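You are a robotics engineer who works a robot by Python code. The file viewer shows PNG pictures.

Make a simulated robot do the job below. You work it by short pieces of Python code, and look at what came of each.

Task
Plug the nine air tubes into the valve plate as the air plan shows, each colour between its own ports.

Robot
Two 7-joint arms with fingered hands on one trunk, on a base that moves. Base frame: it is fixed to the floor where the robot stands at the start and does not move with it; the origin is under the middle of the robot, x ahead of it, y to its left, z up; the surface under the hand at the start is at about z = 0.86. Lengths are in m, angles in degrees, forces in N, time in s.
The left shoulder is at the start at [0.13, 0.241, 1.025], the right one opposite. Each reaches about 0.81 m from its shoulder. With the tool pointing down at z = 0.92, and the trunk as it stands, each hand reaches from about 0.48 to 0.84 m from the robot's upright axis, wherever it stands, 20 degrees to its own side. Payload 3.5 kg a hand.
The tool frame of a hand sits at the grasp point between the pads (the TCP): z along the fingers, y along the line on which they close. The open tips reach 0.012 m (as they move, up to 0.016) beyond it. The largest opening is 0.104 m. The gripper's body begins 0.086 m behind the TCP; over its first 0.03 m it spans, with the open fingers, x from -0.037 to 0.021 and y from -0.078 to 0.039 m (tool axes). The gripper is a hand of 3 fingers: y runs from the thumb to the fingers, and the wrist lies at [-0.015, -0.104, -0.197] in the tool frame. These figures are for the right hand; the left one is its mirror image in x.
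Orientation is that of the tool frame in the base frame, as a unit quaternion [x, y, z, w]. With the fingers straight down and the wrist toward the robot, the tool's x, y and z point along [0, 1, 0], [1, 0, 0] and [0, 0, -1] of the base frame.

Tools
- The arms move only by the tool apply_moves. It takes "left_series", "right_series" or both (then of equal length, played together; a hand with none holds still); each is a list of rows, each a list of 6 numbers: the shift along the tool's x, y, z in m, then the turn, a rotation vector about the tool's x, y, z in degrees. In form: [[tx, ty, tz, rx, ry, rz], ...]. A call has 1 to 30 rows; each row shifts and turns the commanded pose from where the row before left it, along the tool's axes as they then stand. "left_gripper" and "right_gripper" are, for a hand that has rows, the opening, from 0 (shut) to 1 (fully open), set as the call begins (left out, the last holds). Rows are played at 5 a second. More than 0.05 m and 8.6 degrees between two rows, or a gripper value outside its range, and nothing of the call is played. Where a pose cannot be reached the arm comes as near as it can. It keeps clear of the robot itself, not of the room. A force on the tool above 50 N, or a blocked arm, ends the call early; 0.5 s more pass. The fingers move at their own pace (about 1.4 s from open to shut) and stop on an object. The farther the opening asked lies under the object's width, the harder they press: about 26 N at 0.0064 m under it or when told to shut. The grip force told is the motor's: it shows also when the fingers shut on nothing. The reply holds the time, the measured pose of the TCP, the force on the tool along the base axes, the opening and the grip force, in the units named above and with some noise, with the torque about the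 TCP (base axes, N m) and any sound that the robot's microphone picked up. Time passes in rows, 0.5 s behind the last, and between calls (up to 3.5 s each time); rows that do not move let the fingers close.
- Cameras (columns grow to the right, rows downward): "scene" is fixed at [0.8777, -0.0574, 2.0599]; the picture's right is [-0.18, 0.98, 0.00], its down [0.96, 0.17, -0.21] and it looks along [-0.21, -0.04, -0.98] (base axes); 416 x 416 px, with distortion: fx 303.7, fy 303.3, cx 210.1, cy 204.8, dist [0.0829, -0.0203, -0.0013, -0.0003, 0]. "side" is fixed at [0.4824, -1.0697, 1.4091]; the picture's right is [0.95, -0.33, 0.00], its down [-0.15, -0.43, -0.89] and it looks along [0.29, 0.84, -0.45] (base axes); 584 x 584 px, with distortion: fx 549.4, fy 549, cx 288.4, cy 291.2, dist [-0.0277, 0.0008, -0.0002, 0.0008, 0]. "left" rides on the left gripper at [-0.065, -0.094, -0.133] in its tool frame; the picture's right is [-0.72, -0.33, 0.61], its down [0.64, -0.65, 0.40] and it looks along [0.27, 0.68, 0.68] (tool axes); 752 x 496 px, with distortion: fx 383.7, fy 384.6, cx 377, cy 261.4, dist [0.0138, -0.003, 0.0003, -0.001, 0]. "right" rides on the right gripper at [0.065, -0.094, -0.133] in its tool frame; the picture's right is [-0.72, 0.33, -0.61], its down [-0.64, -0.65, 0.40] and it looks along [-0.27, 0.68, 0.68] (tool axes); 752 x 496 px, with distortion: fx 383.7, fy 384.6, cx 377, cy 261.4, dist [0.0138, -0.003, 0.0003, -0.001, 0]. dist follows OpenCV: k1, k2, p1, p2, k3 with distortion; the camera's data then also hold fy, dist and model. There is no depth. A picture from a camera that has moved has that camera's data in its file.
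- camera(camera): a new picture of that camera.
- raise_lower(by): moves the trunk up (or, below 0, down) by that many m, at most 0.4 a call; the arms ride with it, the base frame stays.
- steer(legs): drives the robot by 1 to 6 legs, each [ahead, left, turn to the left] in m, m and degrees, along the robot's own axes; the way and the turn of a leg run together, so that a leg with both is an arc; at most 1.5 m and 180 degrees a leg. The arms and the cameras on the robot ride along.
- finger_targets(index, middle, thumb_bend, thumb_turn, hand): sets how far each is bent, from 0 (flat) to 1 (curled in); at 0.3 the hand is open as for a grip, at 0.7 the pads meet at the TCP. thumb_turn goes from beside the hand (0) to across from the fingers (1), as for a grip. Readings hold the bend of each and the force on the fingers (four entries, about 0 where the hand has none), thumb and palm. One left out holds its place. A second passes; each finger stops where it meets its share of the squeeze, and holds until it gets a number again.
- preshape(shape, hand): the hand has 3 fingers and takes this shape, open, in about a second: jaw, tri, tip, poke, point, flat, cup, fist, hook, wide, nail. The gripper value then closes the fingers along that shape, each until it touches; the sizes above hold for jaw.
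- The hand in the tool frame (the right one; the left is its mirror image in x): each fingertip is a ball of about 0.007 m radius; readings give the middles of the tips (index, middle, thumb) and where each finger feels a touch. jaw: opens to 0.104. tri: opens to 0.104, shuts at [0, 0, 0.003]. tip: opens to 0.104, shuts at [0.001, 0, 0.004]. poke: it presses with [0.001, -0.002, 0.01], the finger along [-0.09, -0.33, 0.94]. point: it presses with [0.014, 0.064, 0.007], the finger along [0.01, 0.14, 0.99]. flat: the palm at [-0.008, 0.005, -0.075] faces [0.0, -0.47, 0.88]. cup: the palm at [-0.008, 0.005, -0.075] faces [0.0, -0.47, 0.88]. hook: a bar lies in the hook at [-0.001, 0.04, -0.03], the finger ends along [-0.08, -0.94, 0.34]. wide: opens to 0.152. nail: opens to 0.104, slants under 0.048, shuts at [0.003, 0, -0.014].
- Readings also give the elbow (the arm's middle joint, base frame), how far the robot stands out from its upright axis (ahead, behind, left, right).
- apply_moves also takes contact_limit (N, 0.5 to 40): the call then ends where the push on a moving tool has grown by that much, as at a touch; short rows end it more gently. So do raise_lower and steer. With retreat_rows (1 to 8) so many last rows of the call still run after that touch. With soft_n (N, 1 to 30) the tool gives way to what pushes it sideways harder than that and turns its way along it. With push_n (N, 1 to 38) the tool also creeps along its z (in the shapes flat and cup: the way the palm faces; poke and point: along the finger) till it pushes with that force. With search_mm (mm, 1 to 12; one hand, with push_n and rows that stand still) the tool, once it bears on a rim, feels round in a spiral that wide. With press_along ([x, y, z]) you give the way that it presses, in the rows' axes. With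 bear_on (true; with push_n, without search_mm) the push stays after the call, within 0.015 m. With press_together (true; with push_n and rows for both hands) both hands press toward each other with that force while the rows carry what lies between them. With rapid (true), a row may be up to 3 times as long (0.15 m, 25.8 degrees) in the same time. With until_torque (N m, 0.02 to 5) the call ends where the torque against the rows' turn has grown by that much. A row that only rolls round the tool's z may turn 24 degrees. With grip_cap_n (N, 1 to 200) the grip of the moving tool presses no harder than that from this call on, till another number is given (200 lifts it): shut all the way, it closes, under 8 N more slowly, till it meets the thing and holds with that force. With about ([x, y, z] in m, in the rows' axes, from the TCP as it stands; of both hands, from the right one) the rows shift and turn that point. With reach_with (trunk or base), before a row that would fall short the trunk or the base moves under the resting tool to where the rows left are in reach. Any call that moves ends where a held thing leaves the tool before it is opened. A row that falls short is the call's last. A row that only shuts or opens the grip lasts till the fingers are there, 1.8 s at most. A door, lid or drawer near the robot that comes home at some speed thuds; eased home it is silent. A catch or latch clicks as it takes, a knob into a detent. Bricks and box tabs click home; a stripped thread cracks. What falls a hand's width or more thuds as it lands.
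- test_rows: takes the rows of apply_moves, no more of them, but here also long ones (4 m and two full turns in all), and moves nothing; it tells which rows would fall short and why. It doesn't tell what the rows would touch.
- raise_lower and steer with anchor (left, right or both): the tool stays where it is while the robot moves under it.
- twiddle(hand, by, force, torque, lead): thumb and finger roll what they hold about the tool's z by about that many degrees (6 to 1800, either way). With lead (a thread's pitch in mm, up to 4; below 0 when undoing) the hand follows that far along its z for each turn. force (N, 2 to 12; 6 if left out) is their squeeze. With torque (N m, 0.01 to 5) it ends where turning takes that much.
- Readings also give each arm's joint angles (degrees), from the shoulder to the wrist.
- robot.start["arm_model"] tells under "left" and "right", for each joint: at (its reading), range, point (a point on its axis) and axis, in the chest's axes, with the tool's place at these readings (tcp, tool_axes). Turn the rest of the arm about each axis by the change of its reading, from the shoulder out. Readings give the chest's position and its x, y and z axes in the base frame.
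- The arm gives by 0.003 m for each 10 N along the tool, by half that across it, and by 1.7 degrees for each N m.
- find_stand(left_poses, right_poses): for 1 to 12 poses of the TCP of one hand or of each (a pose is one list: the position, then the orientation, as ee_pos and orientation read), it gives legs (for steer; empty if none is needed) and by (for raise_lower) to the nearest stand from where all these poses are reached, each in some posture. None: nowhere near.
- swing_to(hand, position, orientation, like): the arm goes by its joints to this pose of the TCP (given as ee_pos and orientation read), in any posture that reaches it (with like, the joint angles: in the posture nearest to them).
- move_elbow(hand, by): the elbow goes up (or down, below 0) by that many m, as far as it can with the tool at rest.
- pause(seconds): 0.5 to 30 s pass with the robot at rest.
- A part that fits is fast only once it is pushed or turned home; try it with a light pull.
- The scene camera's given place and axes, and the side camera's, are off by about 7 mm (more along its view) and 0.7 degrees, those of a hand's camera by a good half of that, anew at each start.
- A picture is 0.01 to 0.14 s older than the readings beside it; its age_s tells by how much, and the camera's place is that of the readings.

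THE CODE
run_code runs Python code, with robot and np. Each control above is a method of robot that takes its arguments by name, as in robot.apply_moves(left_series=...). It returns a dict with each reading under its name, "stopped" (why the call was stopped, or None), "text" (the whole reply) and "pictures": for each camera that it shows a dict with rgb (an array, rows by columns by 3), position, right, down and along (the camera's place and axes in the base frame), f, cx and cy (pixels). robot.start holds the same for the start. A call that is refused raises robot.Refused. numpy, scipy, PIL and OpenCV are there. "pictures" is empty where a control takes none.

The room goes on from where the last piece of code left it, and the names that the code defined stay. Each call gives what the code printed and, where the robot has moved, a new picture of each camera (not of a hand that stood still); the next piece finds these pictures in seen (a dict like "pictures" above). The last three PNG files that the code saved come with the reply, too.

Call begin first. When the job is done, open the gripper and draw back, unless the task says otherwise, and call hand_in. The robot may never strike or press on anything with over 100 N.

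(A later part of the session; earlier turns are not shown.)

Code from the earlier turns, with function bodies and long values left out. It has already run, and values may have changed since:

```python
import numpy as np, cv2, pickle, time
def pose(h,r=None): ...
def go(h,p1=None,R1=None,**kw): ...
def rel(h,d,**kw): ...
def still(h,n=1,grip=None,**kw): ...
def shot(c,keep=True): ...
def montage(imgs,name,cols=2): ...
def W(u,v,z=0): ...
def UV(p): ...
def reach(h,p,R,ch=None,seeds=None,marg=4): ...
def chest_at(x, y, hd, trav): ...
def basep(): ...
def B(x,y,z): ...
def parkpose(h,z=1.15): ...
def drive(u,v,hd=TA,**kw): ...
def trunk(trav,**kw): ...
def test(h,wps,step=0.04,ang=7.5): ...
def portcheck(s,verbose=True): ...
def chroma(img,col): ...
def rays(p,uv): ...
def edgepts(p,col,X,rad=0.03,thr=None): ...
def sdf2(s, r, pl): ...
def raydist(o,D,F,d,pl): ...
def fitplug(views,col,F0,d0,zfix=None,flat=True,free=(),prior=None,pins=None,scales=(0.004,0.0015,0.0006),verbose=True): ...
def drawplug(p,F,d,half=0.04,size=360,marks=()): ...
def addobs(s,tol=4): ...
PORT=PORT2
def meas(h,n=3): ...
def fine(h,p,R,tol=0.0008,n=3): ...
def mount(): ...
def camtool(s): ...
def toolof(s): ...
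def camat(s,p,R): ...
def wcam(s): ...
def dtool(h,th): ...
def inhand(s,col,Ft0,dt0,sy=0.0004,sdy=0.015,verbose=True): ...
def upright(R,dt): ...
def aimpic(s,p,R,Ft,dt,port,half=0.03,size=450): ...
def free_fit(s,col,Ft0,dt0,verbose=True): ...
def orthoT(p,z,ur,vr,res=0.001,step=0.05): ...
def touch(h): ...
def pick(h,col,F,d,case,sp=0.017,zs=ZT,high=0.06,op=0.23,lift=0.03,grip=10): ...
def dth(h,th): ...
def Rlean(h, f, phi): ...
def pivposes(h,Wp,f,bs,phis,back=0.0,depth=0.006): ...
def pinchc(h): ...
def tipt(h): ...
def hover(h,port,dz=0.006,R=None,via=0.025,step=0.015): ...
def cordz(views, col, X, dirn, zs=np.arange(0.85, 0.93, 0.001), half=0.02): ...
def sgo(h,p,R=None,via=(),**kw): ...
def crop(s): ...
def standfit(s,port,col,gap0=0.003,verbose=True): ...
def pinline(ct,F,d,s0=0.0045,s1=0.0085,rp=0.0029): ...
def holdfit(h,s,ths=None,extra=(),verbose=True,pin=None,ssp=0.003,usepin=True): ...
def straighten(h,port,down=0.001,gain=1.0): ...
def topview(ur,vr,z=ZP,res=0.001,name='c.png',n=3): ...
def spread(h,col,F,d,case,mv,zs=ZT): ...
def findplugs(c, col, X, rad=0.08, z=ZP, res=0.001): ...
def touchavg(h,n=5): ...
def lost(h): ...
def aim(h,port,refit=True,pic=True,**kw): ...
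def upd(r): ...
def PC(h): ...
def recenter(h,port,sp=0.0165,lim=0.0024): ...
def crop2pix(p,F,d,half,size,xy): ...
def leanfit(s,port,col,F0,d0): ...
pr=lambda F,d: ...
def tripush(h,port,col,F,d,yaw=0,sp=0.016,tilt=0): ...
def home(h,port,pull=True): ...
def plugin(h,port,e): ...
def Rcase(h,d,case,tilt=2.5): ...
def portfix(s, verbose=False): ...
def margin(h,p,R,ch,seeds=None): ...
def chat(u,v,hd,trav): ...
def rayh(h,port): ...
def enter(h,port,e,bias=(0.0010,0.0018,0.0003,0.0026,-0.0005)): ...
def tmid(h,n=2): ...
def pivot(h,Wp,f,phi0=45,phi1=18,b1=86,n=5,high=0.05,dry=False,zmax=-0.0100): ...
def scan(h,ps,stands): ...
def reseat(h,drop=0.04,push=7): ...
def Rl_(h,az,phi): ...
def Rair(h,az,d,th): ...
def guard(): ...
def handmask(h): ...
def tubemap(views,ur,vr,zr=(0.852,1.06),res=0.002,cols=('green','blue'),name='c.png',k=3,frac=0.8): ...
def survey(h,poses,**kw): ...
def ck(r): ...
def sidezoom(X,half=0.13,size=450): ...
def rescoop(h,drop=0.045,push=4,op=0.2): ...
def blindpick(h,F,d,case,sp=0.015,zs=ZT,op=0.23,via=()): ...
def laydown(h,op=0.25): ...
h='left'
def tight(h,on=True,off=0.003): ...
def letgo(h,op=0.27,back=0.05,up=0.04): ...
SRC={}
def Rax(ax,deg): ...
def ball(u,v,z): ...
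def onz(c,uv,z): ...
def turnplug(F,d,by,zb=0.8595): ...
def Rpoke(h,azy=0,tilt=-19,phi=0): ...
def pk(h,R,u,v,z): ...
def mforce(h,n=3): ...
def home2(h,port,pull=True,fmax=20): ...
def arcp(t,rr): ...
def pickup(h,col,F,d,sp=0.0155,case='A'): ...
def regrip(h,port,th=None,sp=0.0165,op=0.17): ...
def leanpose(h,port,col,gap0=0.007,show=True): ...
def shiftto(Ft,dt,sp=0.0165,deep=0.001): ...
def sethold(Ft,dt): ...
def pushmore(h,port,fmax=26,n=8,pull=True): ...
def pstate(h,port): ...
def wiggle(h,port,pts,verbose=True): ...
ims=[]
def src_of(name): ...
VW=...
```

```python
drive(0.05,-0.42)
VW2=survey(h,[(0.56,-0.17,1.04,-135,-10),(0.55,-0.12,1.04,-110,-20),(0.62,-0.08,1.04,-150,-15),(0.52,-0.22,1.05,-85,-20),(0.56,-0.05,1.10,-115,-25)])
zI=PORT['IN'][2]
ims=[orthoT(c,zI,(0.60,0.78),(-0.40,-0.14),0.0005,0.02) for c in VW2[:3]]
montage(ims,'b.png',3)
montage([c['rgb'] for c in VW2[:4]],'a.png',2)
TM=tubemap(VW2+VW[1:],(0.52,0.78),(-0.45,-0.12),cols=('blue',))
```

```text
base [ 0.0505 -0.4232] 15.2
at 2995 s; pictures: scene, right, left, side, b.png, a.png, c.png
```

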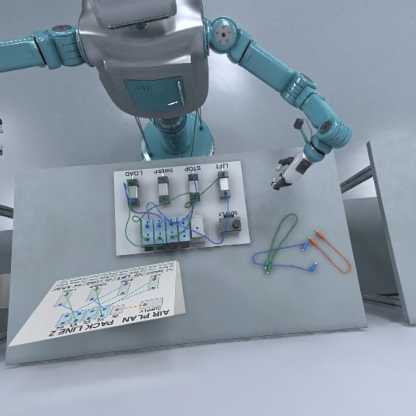

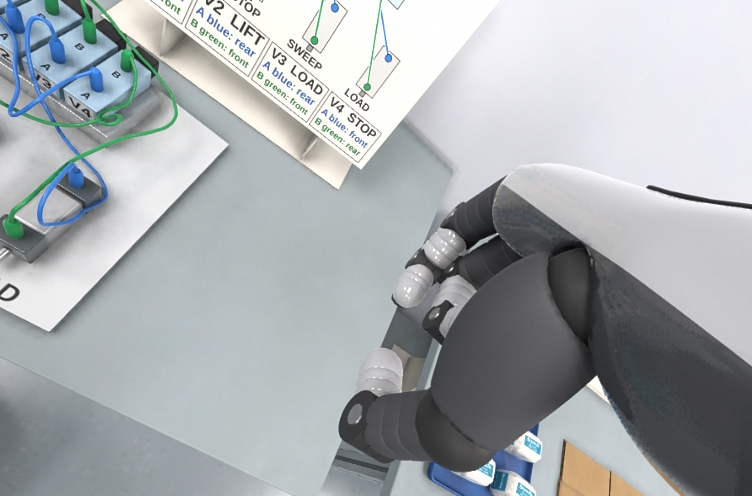

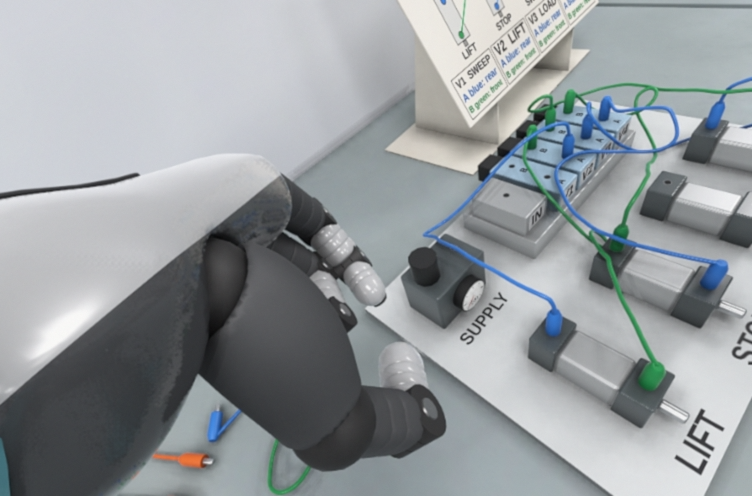

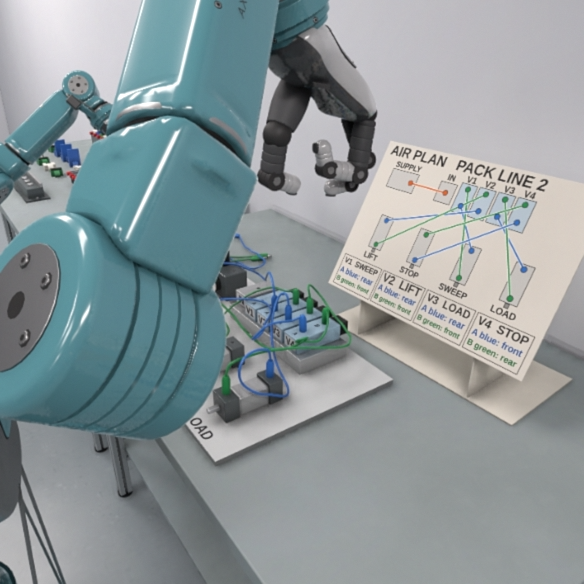

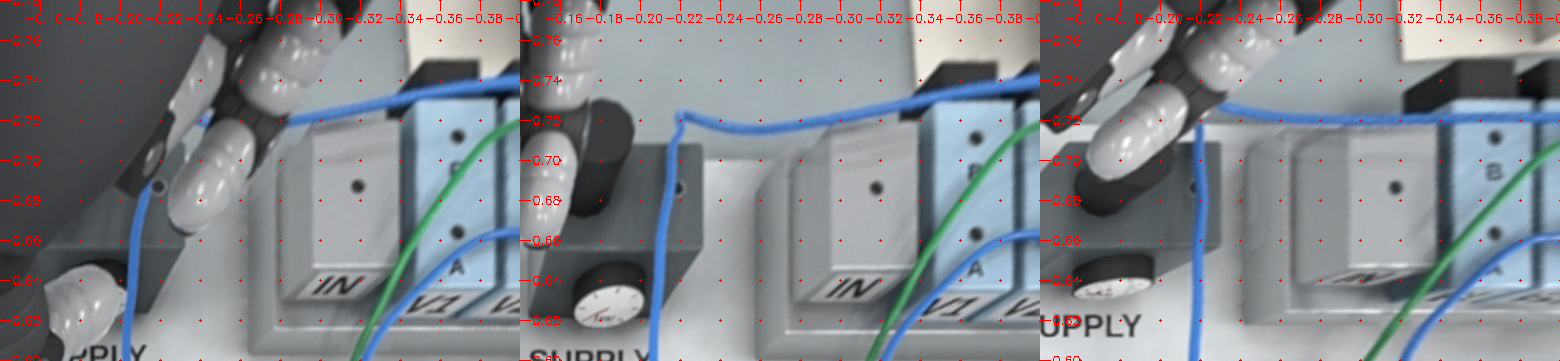

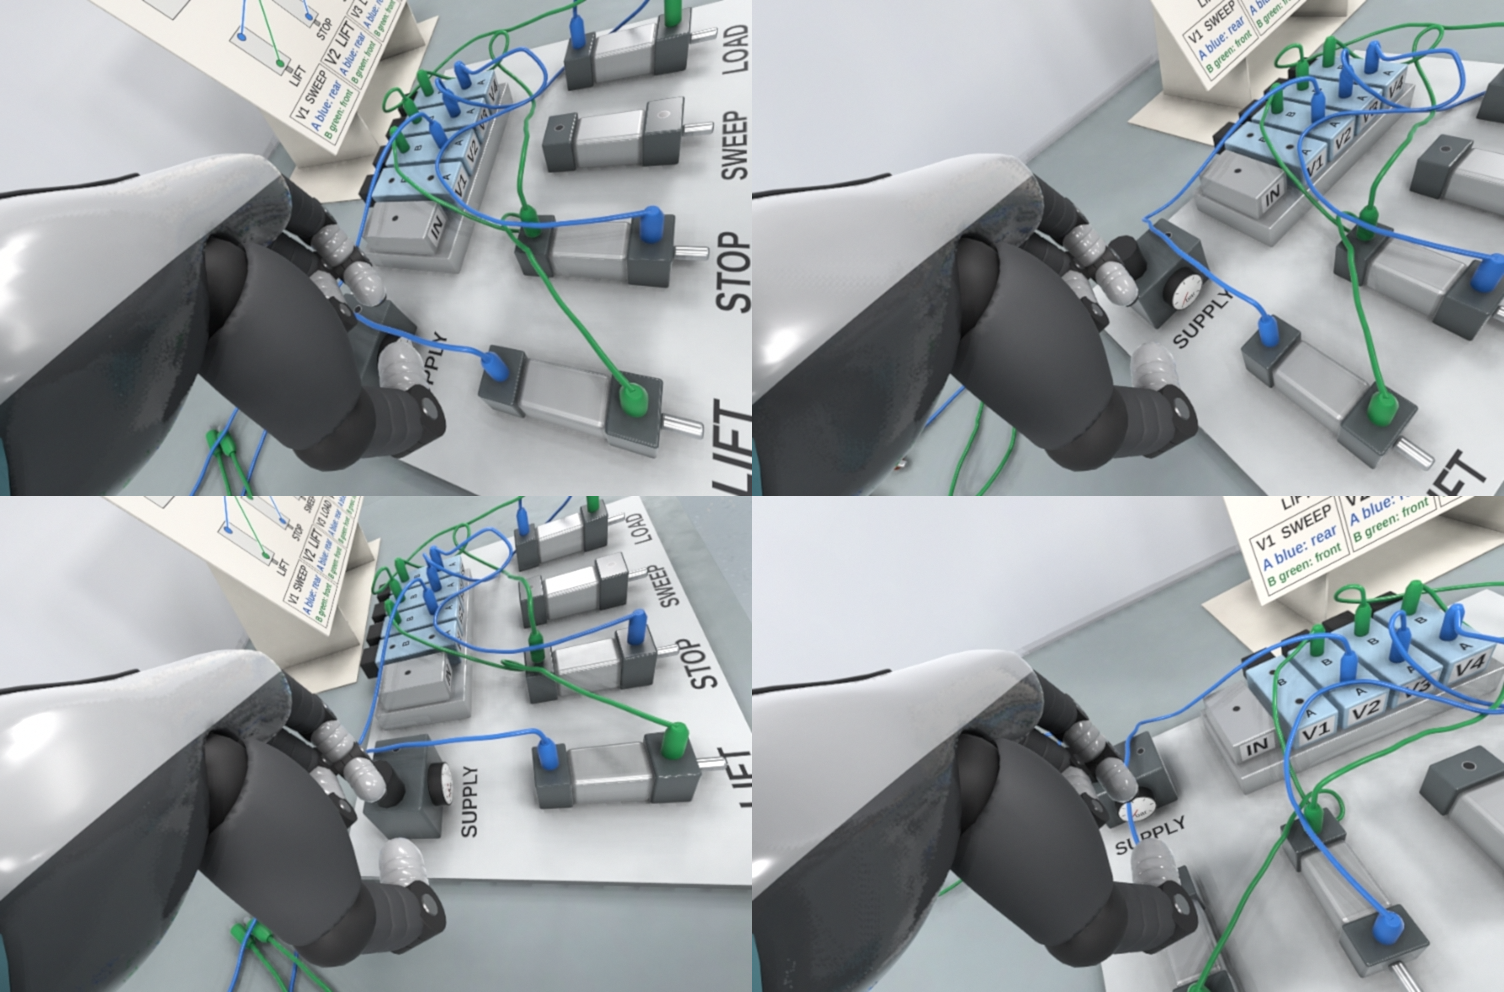

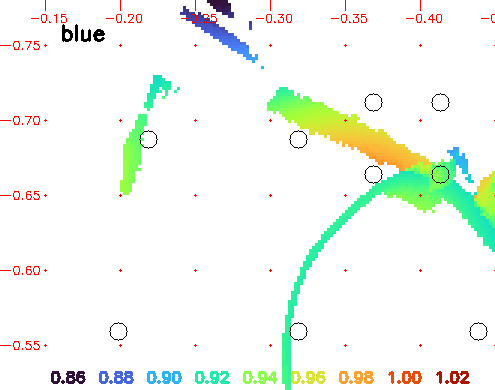

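```python
P=TM['blue']
for u0 in (0.53,0.55,0.57,0.59):
    q=P[(abs(P[:,0]-u0)<0.002)&(abs(P[:,1]+0.315)<0.03)]
    if len(q): print(u0,q.mean(0).round(4),q.std(0).round(4),len(q))
TM2=tubemap(VW2[:5]+VW[1:7],(0.68,0.76),(-0.32,-0.20),zr=(0.88,0.98),res=0.001,cols=('blue',),k=4,frac=0.7)
P2=TM2['blue']
for v0 in (-0.31,-0.29,-0.28,-0.27,-0.26,-0.25,-0.24):
    q=P2[(abs(P2[:,1]-v0)<0.001)]
    if len(q): print(v0,np.median(q,0).round(4),q.std(0).round(4),len(q))
sgo(h,W(0.54,-0.25,1.10),Rl_(h,-120,0),step=0.03)
drive(0.0,-0.62); trunk(0.27)
upd(robot.preshape(shape='tip',hand=h)); still(h,1,grip=0.2)
R=Rl_(h,-160,0); sgo(h,W(0.535,-0.311,0.975),R,step=0.02); still(h,1); touch(h)
print(test(h,[(W(0.535,-0.311,0.92),R),(W(0.52,-0.25,1.02),Rl_(h,-140,0))]))
```

```text
0.53 [ 0.529  -0.3102  0.926 ] [0.001  0.0016 0.0024] 16
0.55 [ 0.551  -0.3097  0.9236] [0.001  0.0015 0.0024] 21
0.57 [ 0.569  -0.3117  0.9225] [0.001  0.0014 0.0018] 12
0.59 [ 0.589 -0.317  0.921] [0.001  0.001  0.0019] 12
-0.31 [ 0.712 -0.311  0.935] [0.0078 0.0005 0.0092] 413
-0.29 [ 0.724 -0.289  0.915] [0.0103 0.0005 0.0117] 501
-0.28 [ 0.732 -0.28   0.906] [0.0108 0.0008 0.0119] 812
-0.27 [ 0.739 -0.271  0.897] [0.0108 0.0005 0.0112] 530
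-0.26 [ 0.742  -0.26    0.8955] [0.0108 0.0005 0.0108] 500
-0.25 [ 0.744 -0.25   0.896] [0.0109 0.0005 0.0104] 487
-0.24 [ 0.746 -0.24   0.896] [0.0106 0.     0.0102] 189
base [ 0.0038 -0.6187] 15.6
  w 0.0204 ff [0.1, 0.0, 0.1, 0.0, 0.1] F [0.5, 1.1, -0.7] tips [[-0.3, 16.6, 4.2], [0.1, -18.8, 2.5]] touch None
every row is in reach
left fingertips at the last pose, as now bent (base frame): [[0.583, -0.111, 1.018], [0.57, -0.092, 1.069], [0.553, -0.091, 1.019]]
at 3006 s; pictures: scene, right, left, side, c.png
```

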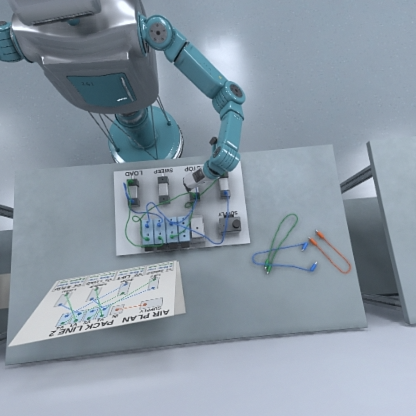

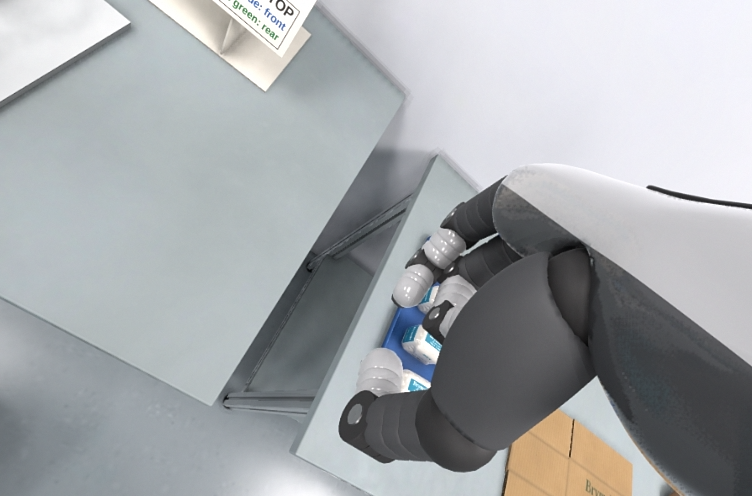

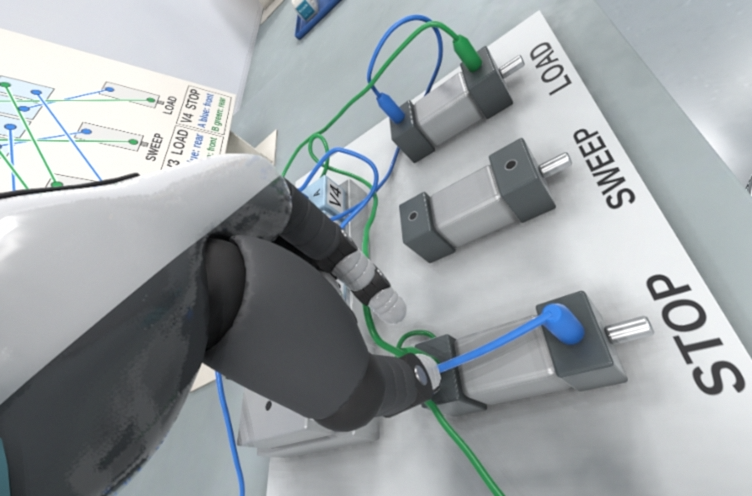

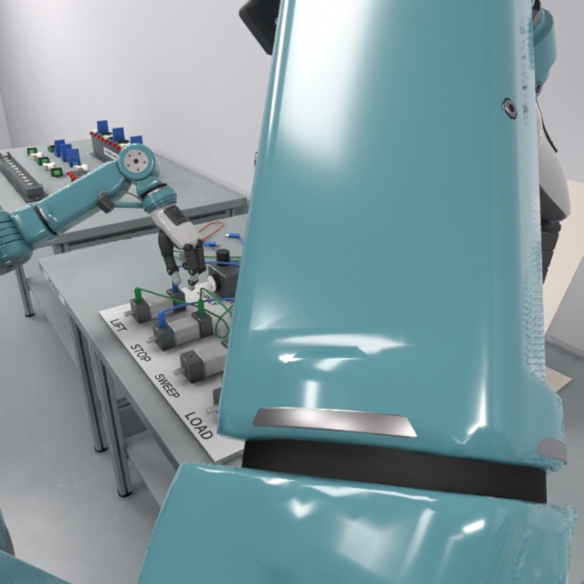

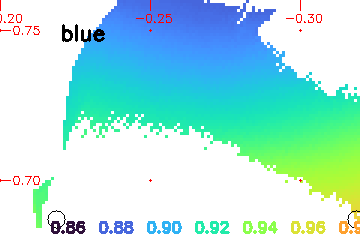

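```python
r=upd(robot.move_elbow(hand='right',by=-0.15)); print(r['right_elbow'])
go(h,W(0.525,-0.310,0.945),R,step=0.015); a=[crop(shot(h))]
r=go(h,W(0.525,-0.310,0.917),R,step=0.004,contact_limit=2); a.append(crop(shot(h))); touch(h)
still(h,5,grip=0.0,grip_cap_n=4); touch(h); a.append(crop(shot(h)))
r=rel(h,(0,0,0.03),step=0.006,contact_limit=2); touch(h); a.append(crop(shot(h)))
montage(a,'a.png',4)
```

```text
[0.4795, -1.0391, 1.2583]
  w 0.0204 ff [0.0, 0.0, 0.0, 0.0, 0.1] F [-1.3, -0.5, -0.4] tips [[-0.3, 16.6, 4.2], [0.1, -18.8, 2.5]] touch None
  w 0.0 ff [0.1, 0.0, 0.0, 0.0, 0.0] F [-0.7, 0.2, -0.2] tips [[-2.3, 2.7, 4.0], [0.1, -7.0, 3.3]] touch None
  w 0.0 ff [0.1, 0.1, 0.0, 0.0, 0.0] F [-1.7, -0.7, -0.7] tips [[-2.3, 2.7, 4.0], [0.1, -7.0, 3.3]] touch None
at 3013 s; pictures: scene, left, side, a.png
```

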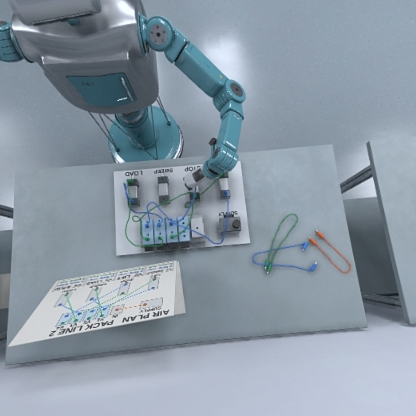

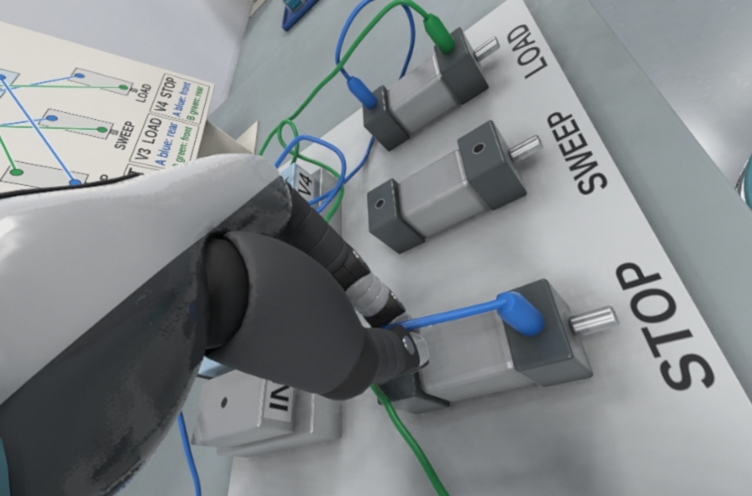

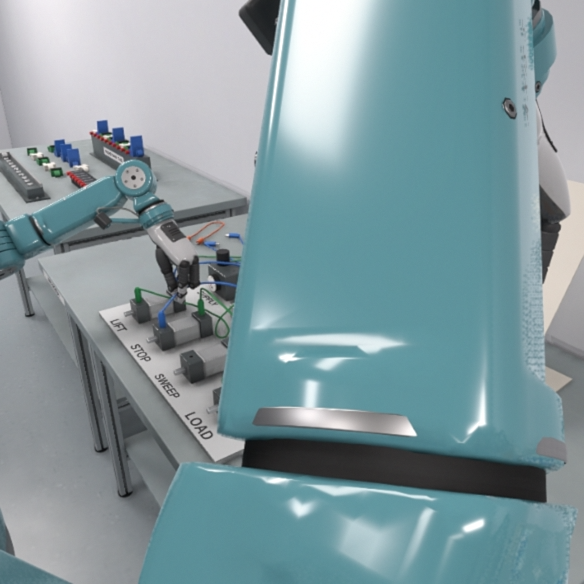

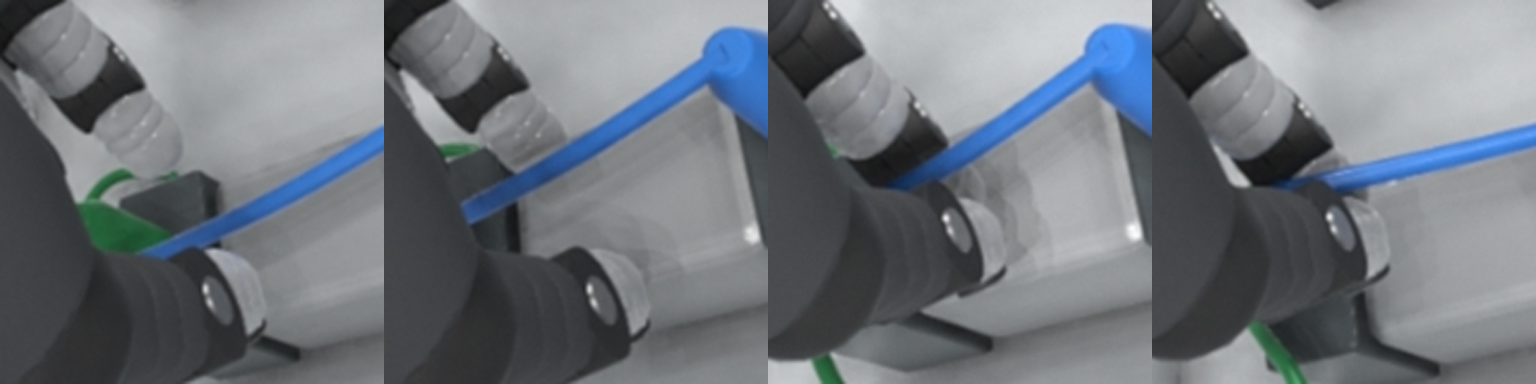

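```python
f0,_=mforce(h,4); print(f0)
ims=[]
for q,az in [((0.535,-0.30,0.975),-160),((0.535,-0.28,0.995),-155),((0.53,-0.262,1.005),-150),((0.525,-0.25,1.01),-145)]:
    r=go(h,W(*q),Rl_(h,az,0),step=0.005,contact_limit=2.5); f,_=mforce(h,4); print(UV(pose(h)[0]).round(3),UV(f-f0).round(1)); ims.append(shot(h)['rgb'])
    if r['stopped'] or np.linalg.norm(f-f0)>1.8: break
montage(ims[-2:],'a.png',2); topview((0.42,0.78),(-0.62,-0.12),z=0.94,res=0.0006)
```

```text
[-0.46 -0.41 -0.46]
[ 0.535 -0.299  0.975] [-0.2 -0.3 -0.7]
[ 0.536 -0.28   0.995] [-0.3 -0.4 -0.7]
[ 0.529 -0.263  1.006] [-0.6 -1.1 -1.9]
at 3022 s; pictures: scene, left, side, a.png, c.png
```

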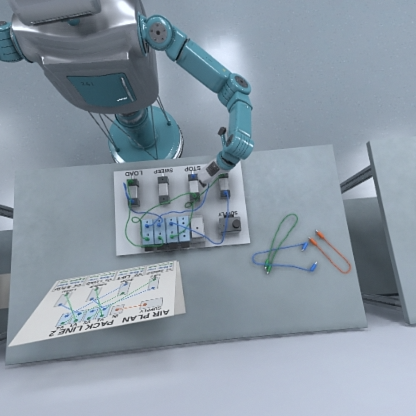

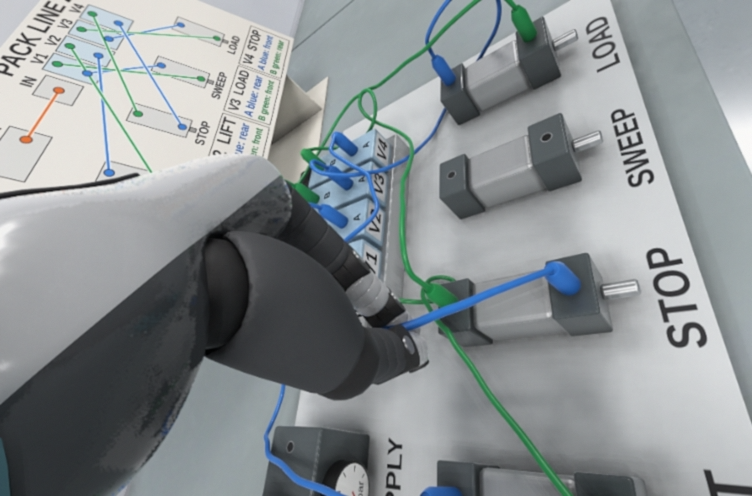

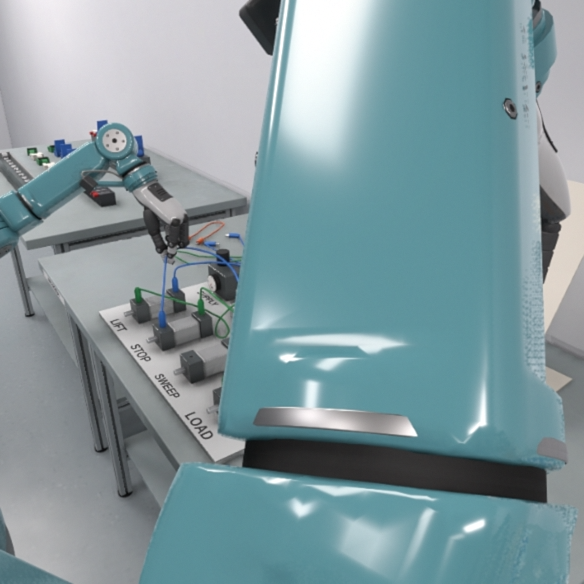

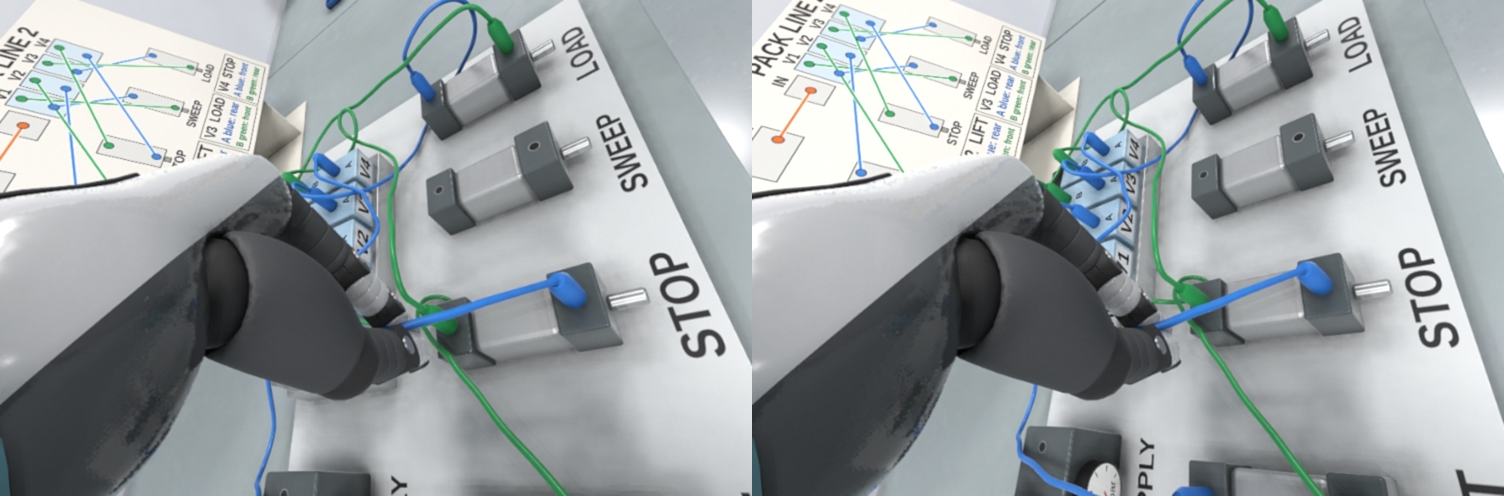

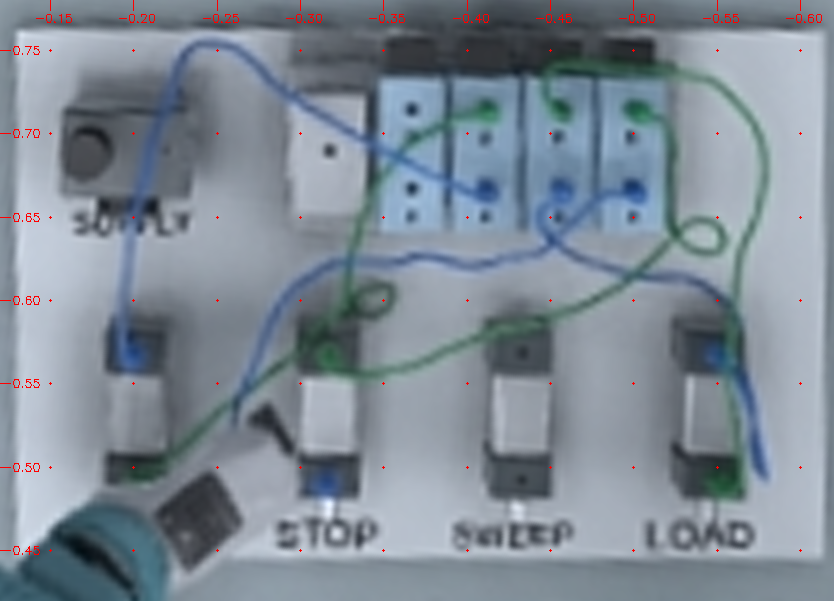

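```python
r=go(h,W(0.538,-0.255,0.98),Rl_(h,-145,0),step=0.006,contact_limit=3)
r=go(h,W(0.542,-0.250,0.952),Rl_(h,-145,0),step=0.006,contact_limit=3); print(mforce(h))
still(h,4,grip=0.3); a=[shot(h)['rgb']]
r=rel(h,(0,0,0.04),step=0.006,contact_limit=2); a.append(shot(h)['rgb']); print(mforce(h))
if not r['stopped']: r=rel(h,(0,0,0.06),step=0.012,contact_limit=2)
montage(a,'a.png',2); topview((0.42,0.78),(-0.62,-0.12),z=0.93,res=0.0006)
```

```text
(array([0.19, 0.29, 0.27]), False)
(array([ 0.09, -0.23,  0.26]), False)
at 3033 s; pictures: scene, left, side, a.png, c.png
```

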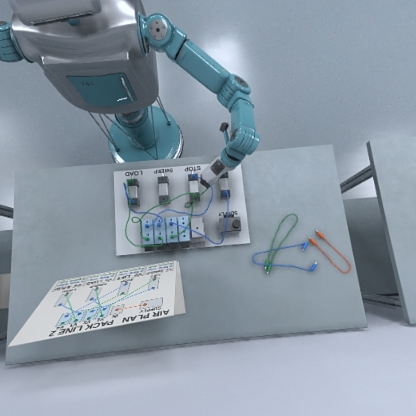

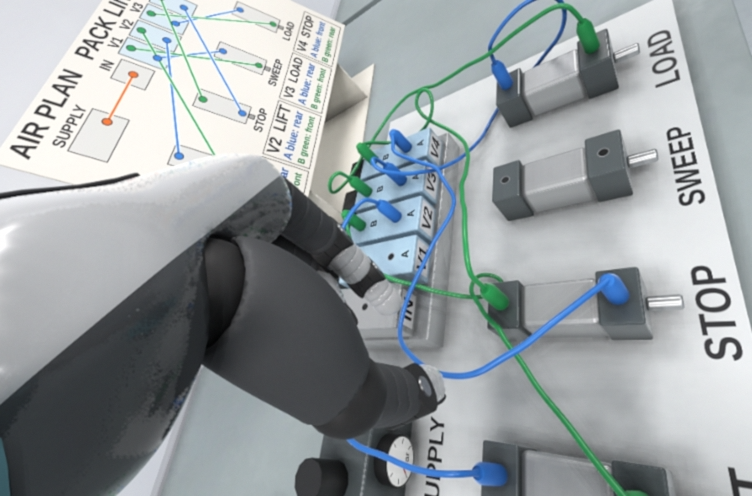

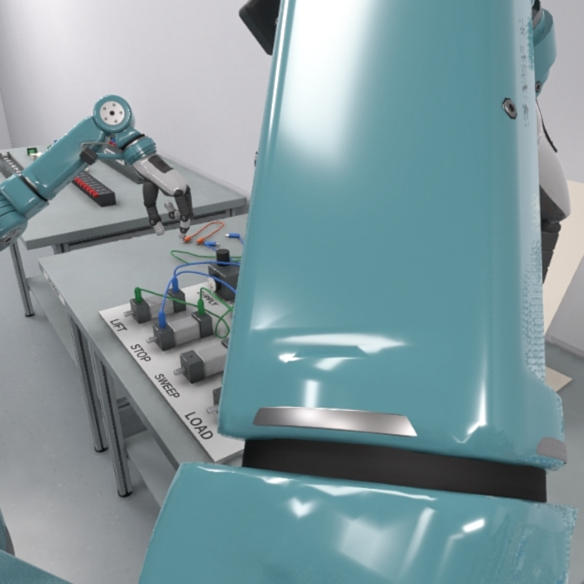

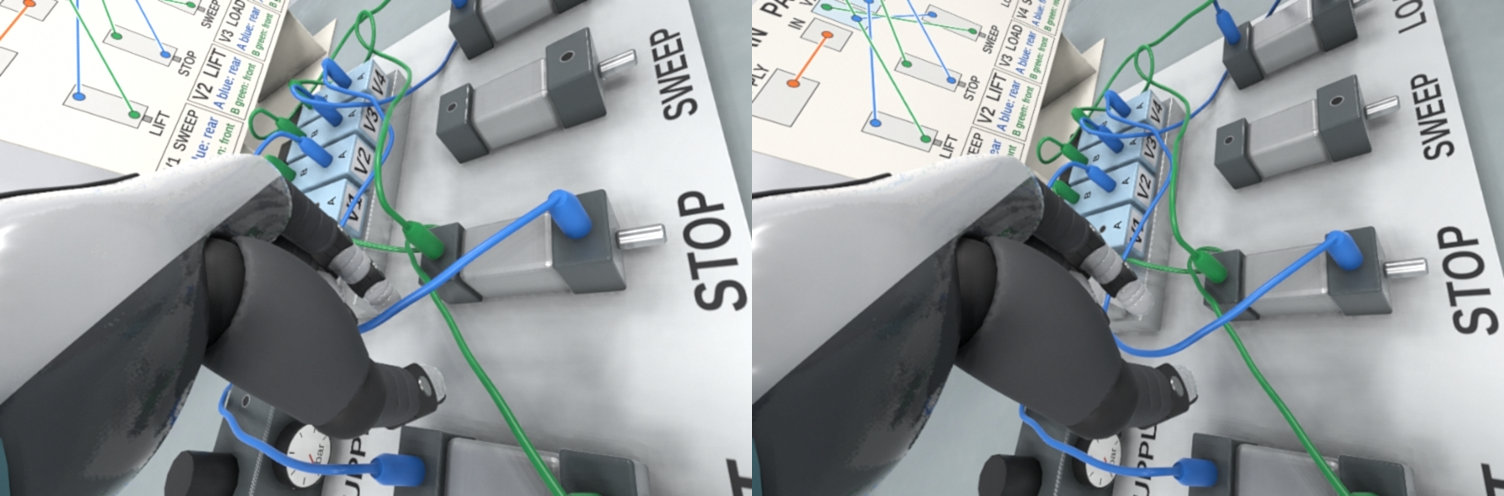

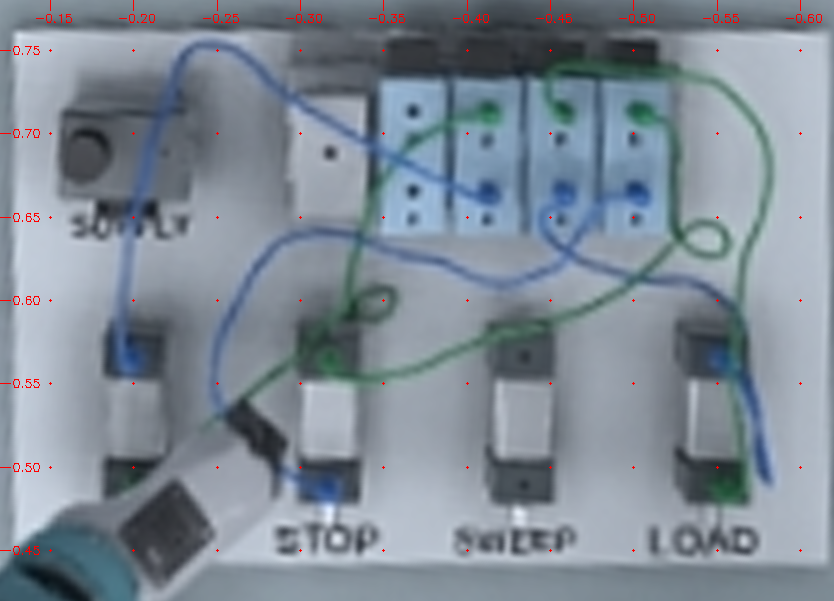

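```python
R=Rl_(h,-165,0); drive(0.05,-0.55)
still(h,1,grip=0.22); sgo(h,W(0.622,-0.201,1.0),R,step=0.02); still(h,1); c1=wcam(shot(h))
TM3=tubemap([c1]+VW2[:5],(0.58,0.66),(-0.23,-0.17),zr=(0.91,0.98),res=0.001,cols=('blue',),k=4,frac=0.75)
P3=TM3['blue']
for u0 in (0.60,0.61,0.62,0.63,0.64):
    q=P3[(abs(P3[:,0]-u0)<0.001)]
    if len(q): print(u0,np.median(q,0).round(4),q.std(0).round(4),len(q))
print(test(h,[(W(0.622,-0.201,0.935),R),(W(0.60,-0.22,1.01),R),(W(0.54,-0.25,1.04),Rl_(h,-170,0)),(W(0.48,-0.255,1.05),Rl_(h,-170,0))]))
```

```text
base [ 0.043  -0.5508] 15.3
0.6 [ 0.6   -0.196  0.948] [0.0005 0.0031 0.0055] 152
0.61 [ 0.61  -0.197  0.947] [0.0008 0.0029 0.0051] 200
0.62 [ 0.62  -0.199  0.947] [0.0008 0.003  0.0054] 243
0.63 [ 0.63  -0.201  0.943] [0.0008 0.003  0.0059] 248
0.64 [ 0.64  -0.202  0.941] [0.0008 0.0022 0.004 ] 163
every row is in reach
left fingertips at the last pose, as now bent (base frame): [[0.537, -0.136, 1.046], [0.536, -0.112, 1.097], [0.521, -0.102, 1.047]]
at 3037 s; pictures: scene, right, left, side, c.png
```

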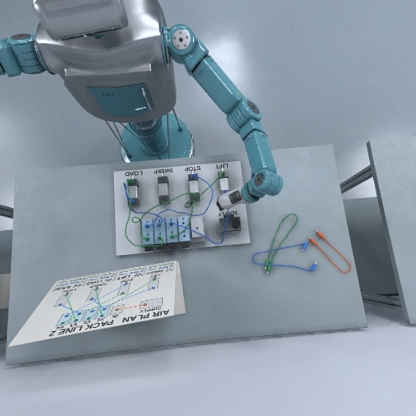

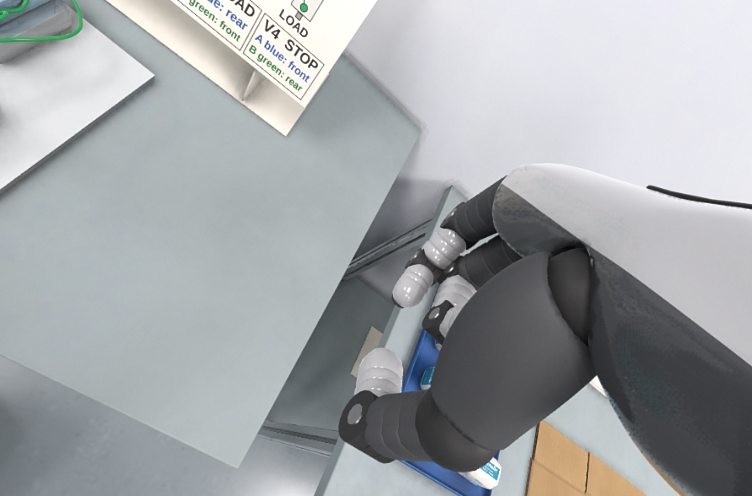

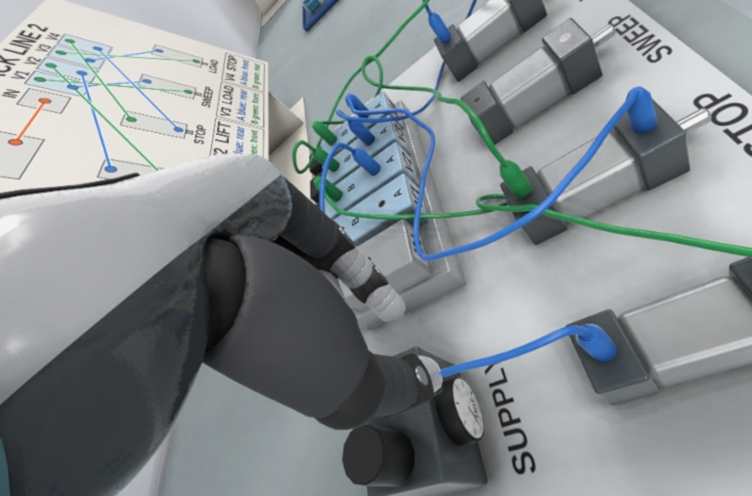

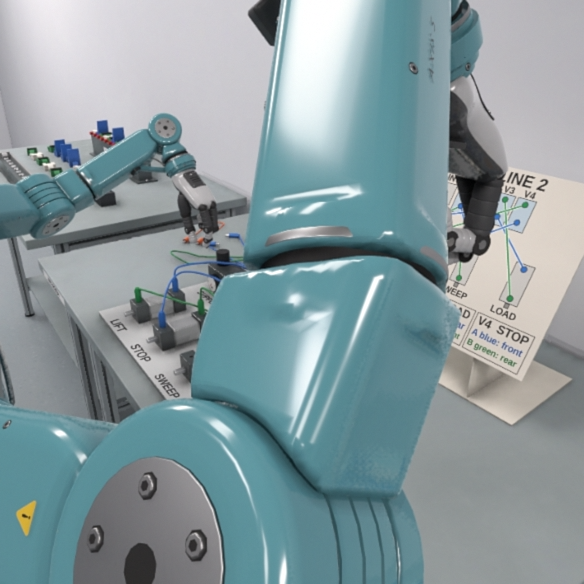

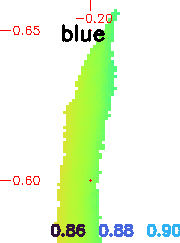

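```python
go(h,W(0.620,-0.199,0.965),R,step=0.015)
r=ck(go(h,W(0.620,-0.199,0.936),R,step=0.004,contact_limit=2)); a=[crop(shot(h))]
still(h,5,grip=0.0,grip_cap_n=4); touch(h); a.append(crop(shot(h)))
f0,_=mforce(h,4); ims=[]
for q,az in [((0.615,-0.205,0.98),-165),((0.59,-0.22,1.02),-168),((0.555,-0.24,1.04),-170),((0.525,-0.25,1.04),-170),((0.50,-0.255,1.035),-170)]:
    r=go(h,W(*q),Rl_(h,az,0),step=0.005,contact_limit=2.5); f,_=mforce(h,4); print(UV(pose(h)[0]).round(3),UV(f-f0).round(1)); ims.append(shot(h)['rgb'])
    if r['stopped'] or np.linalg.norm(f-f0)>2.0: break
montage(a,'b.png',4); montage(ims[-2:],'a.png',2); topview((0.42,0.78),(-0.62,-0.12),z=0.96,res=0.0006)
```

```text
w 0.0001 ff [0.1, 0.1, 0.0, 0.1, 0.1] F [-0.3, -0.2, -0.6] tips [[-0.5, 3.4, 3.1], [0.5, -6.1, 3.3]] touch None
[ 0.614 -0.207  0.98 ] [-0.4 -0.1 -0.6]
[ 0.592 -0.22   1.019] [-0.1  0.3 -1.4]
[ 0.554 -0.238  1.041] [ 0.5  0.4 -2.7]
at 3053 s; pictures: scene, left, side, b.png, a.png, c.png
```

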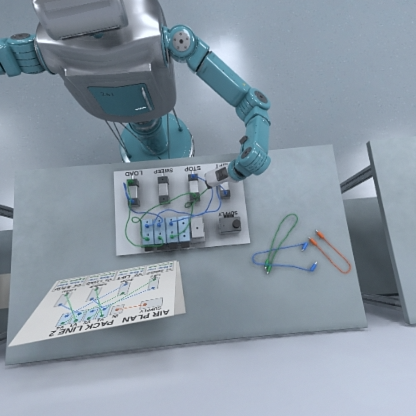

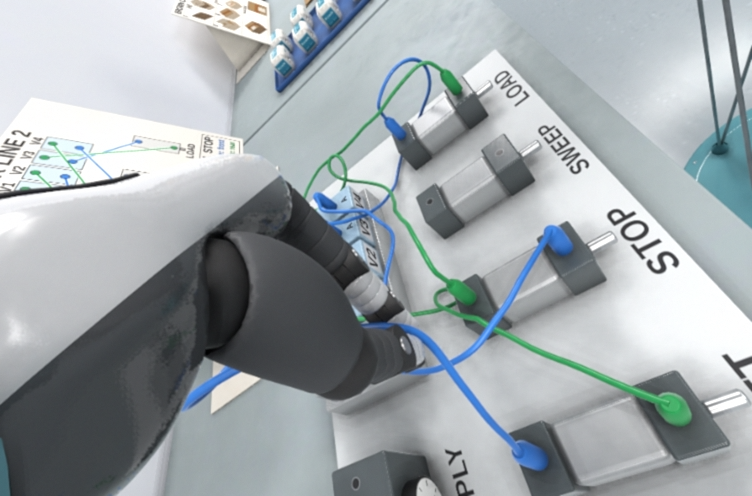

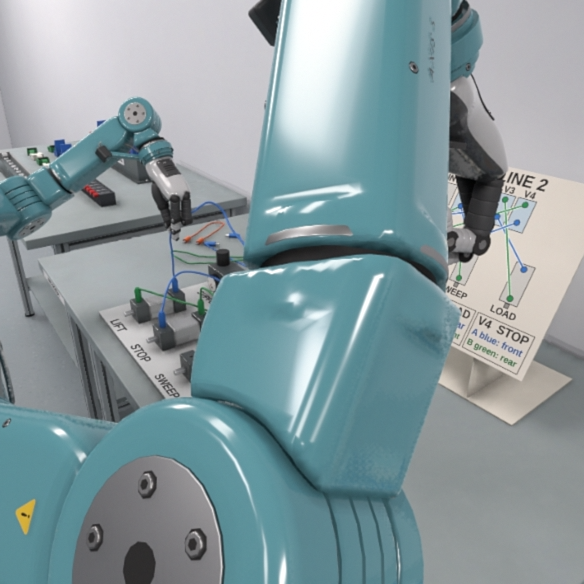

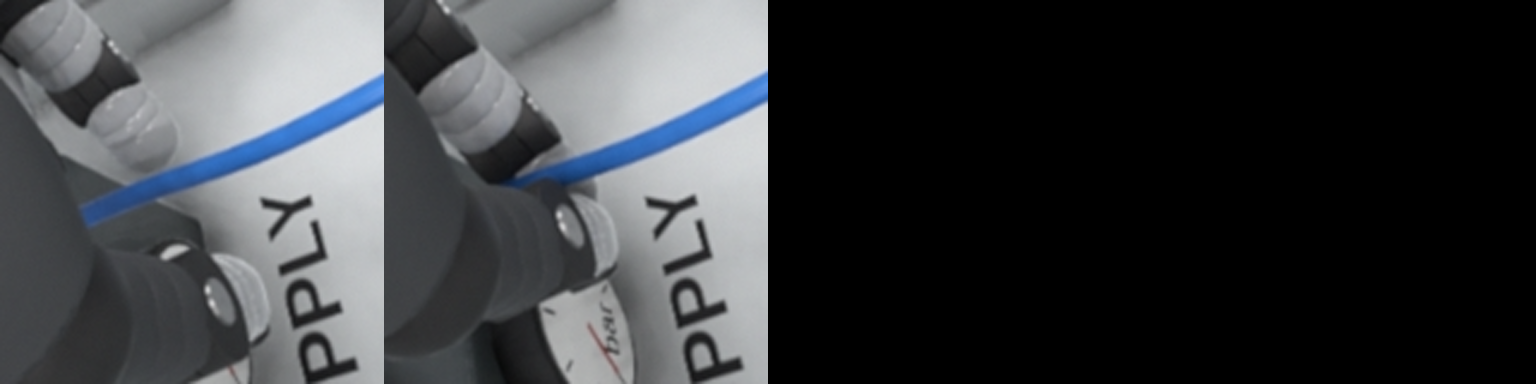

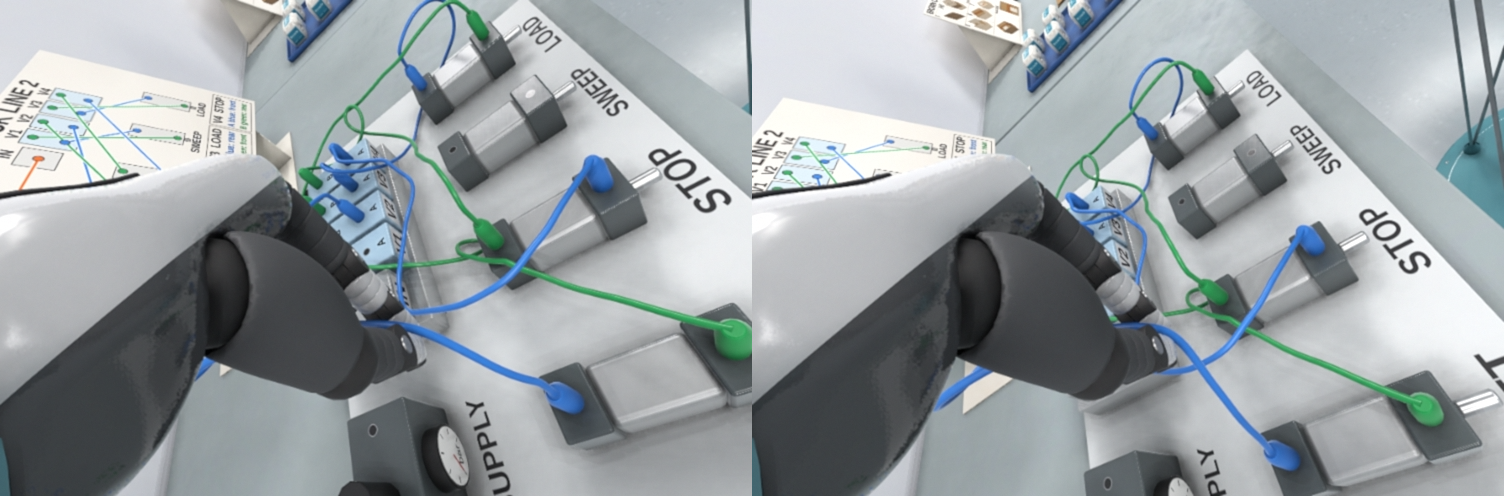

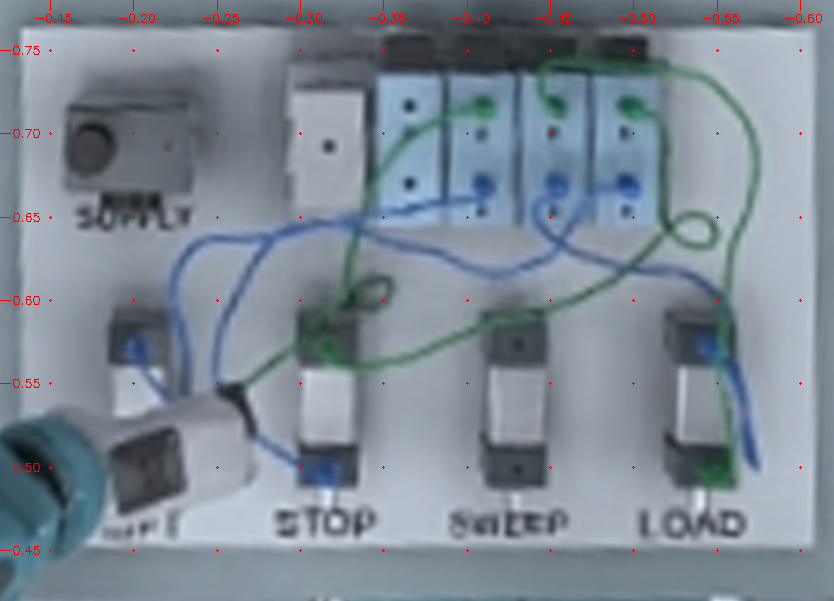

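```python
ims=[]
for q,az in [((0.525,-0.24,1.028),-172),((0.495,-0.24,1.005),-178),((0.472,-0.245,0.975),-184)]:
    t=test(h,[(W(*q),Rl_(h,az,0))])
    if 'every row' not in t: print(t[:400]); break
    r=go(h,W(*q),Rl_(h,az,0),step=0.006,contact_limit=3); f,_=mforce(h,4); print(UV(pose(h)[0]).round(3),UV(f-f0).round(1)); ims.append(shot(h)['rgb'])
    if r['stopped'] or np.linalg.norm(f-f0)>3.0: break
montage(ims[-2:],'a.png',2); topview((0.42,0.78),(-0.62,-0.12),z=0.96,res=0.0006)
```

```text
[ 0.524 -0.24   1.027] [ 0.4 -0.1 -0.5]
[ 0.497 -0.24   1.006] [ 0.4 -0.4 -0.3]
[ 0.469 -0.245  0.973] [ 2.5  0.8 -0.5]
at 3062 s; pictures: scene, left, side, a.png, c.png
```

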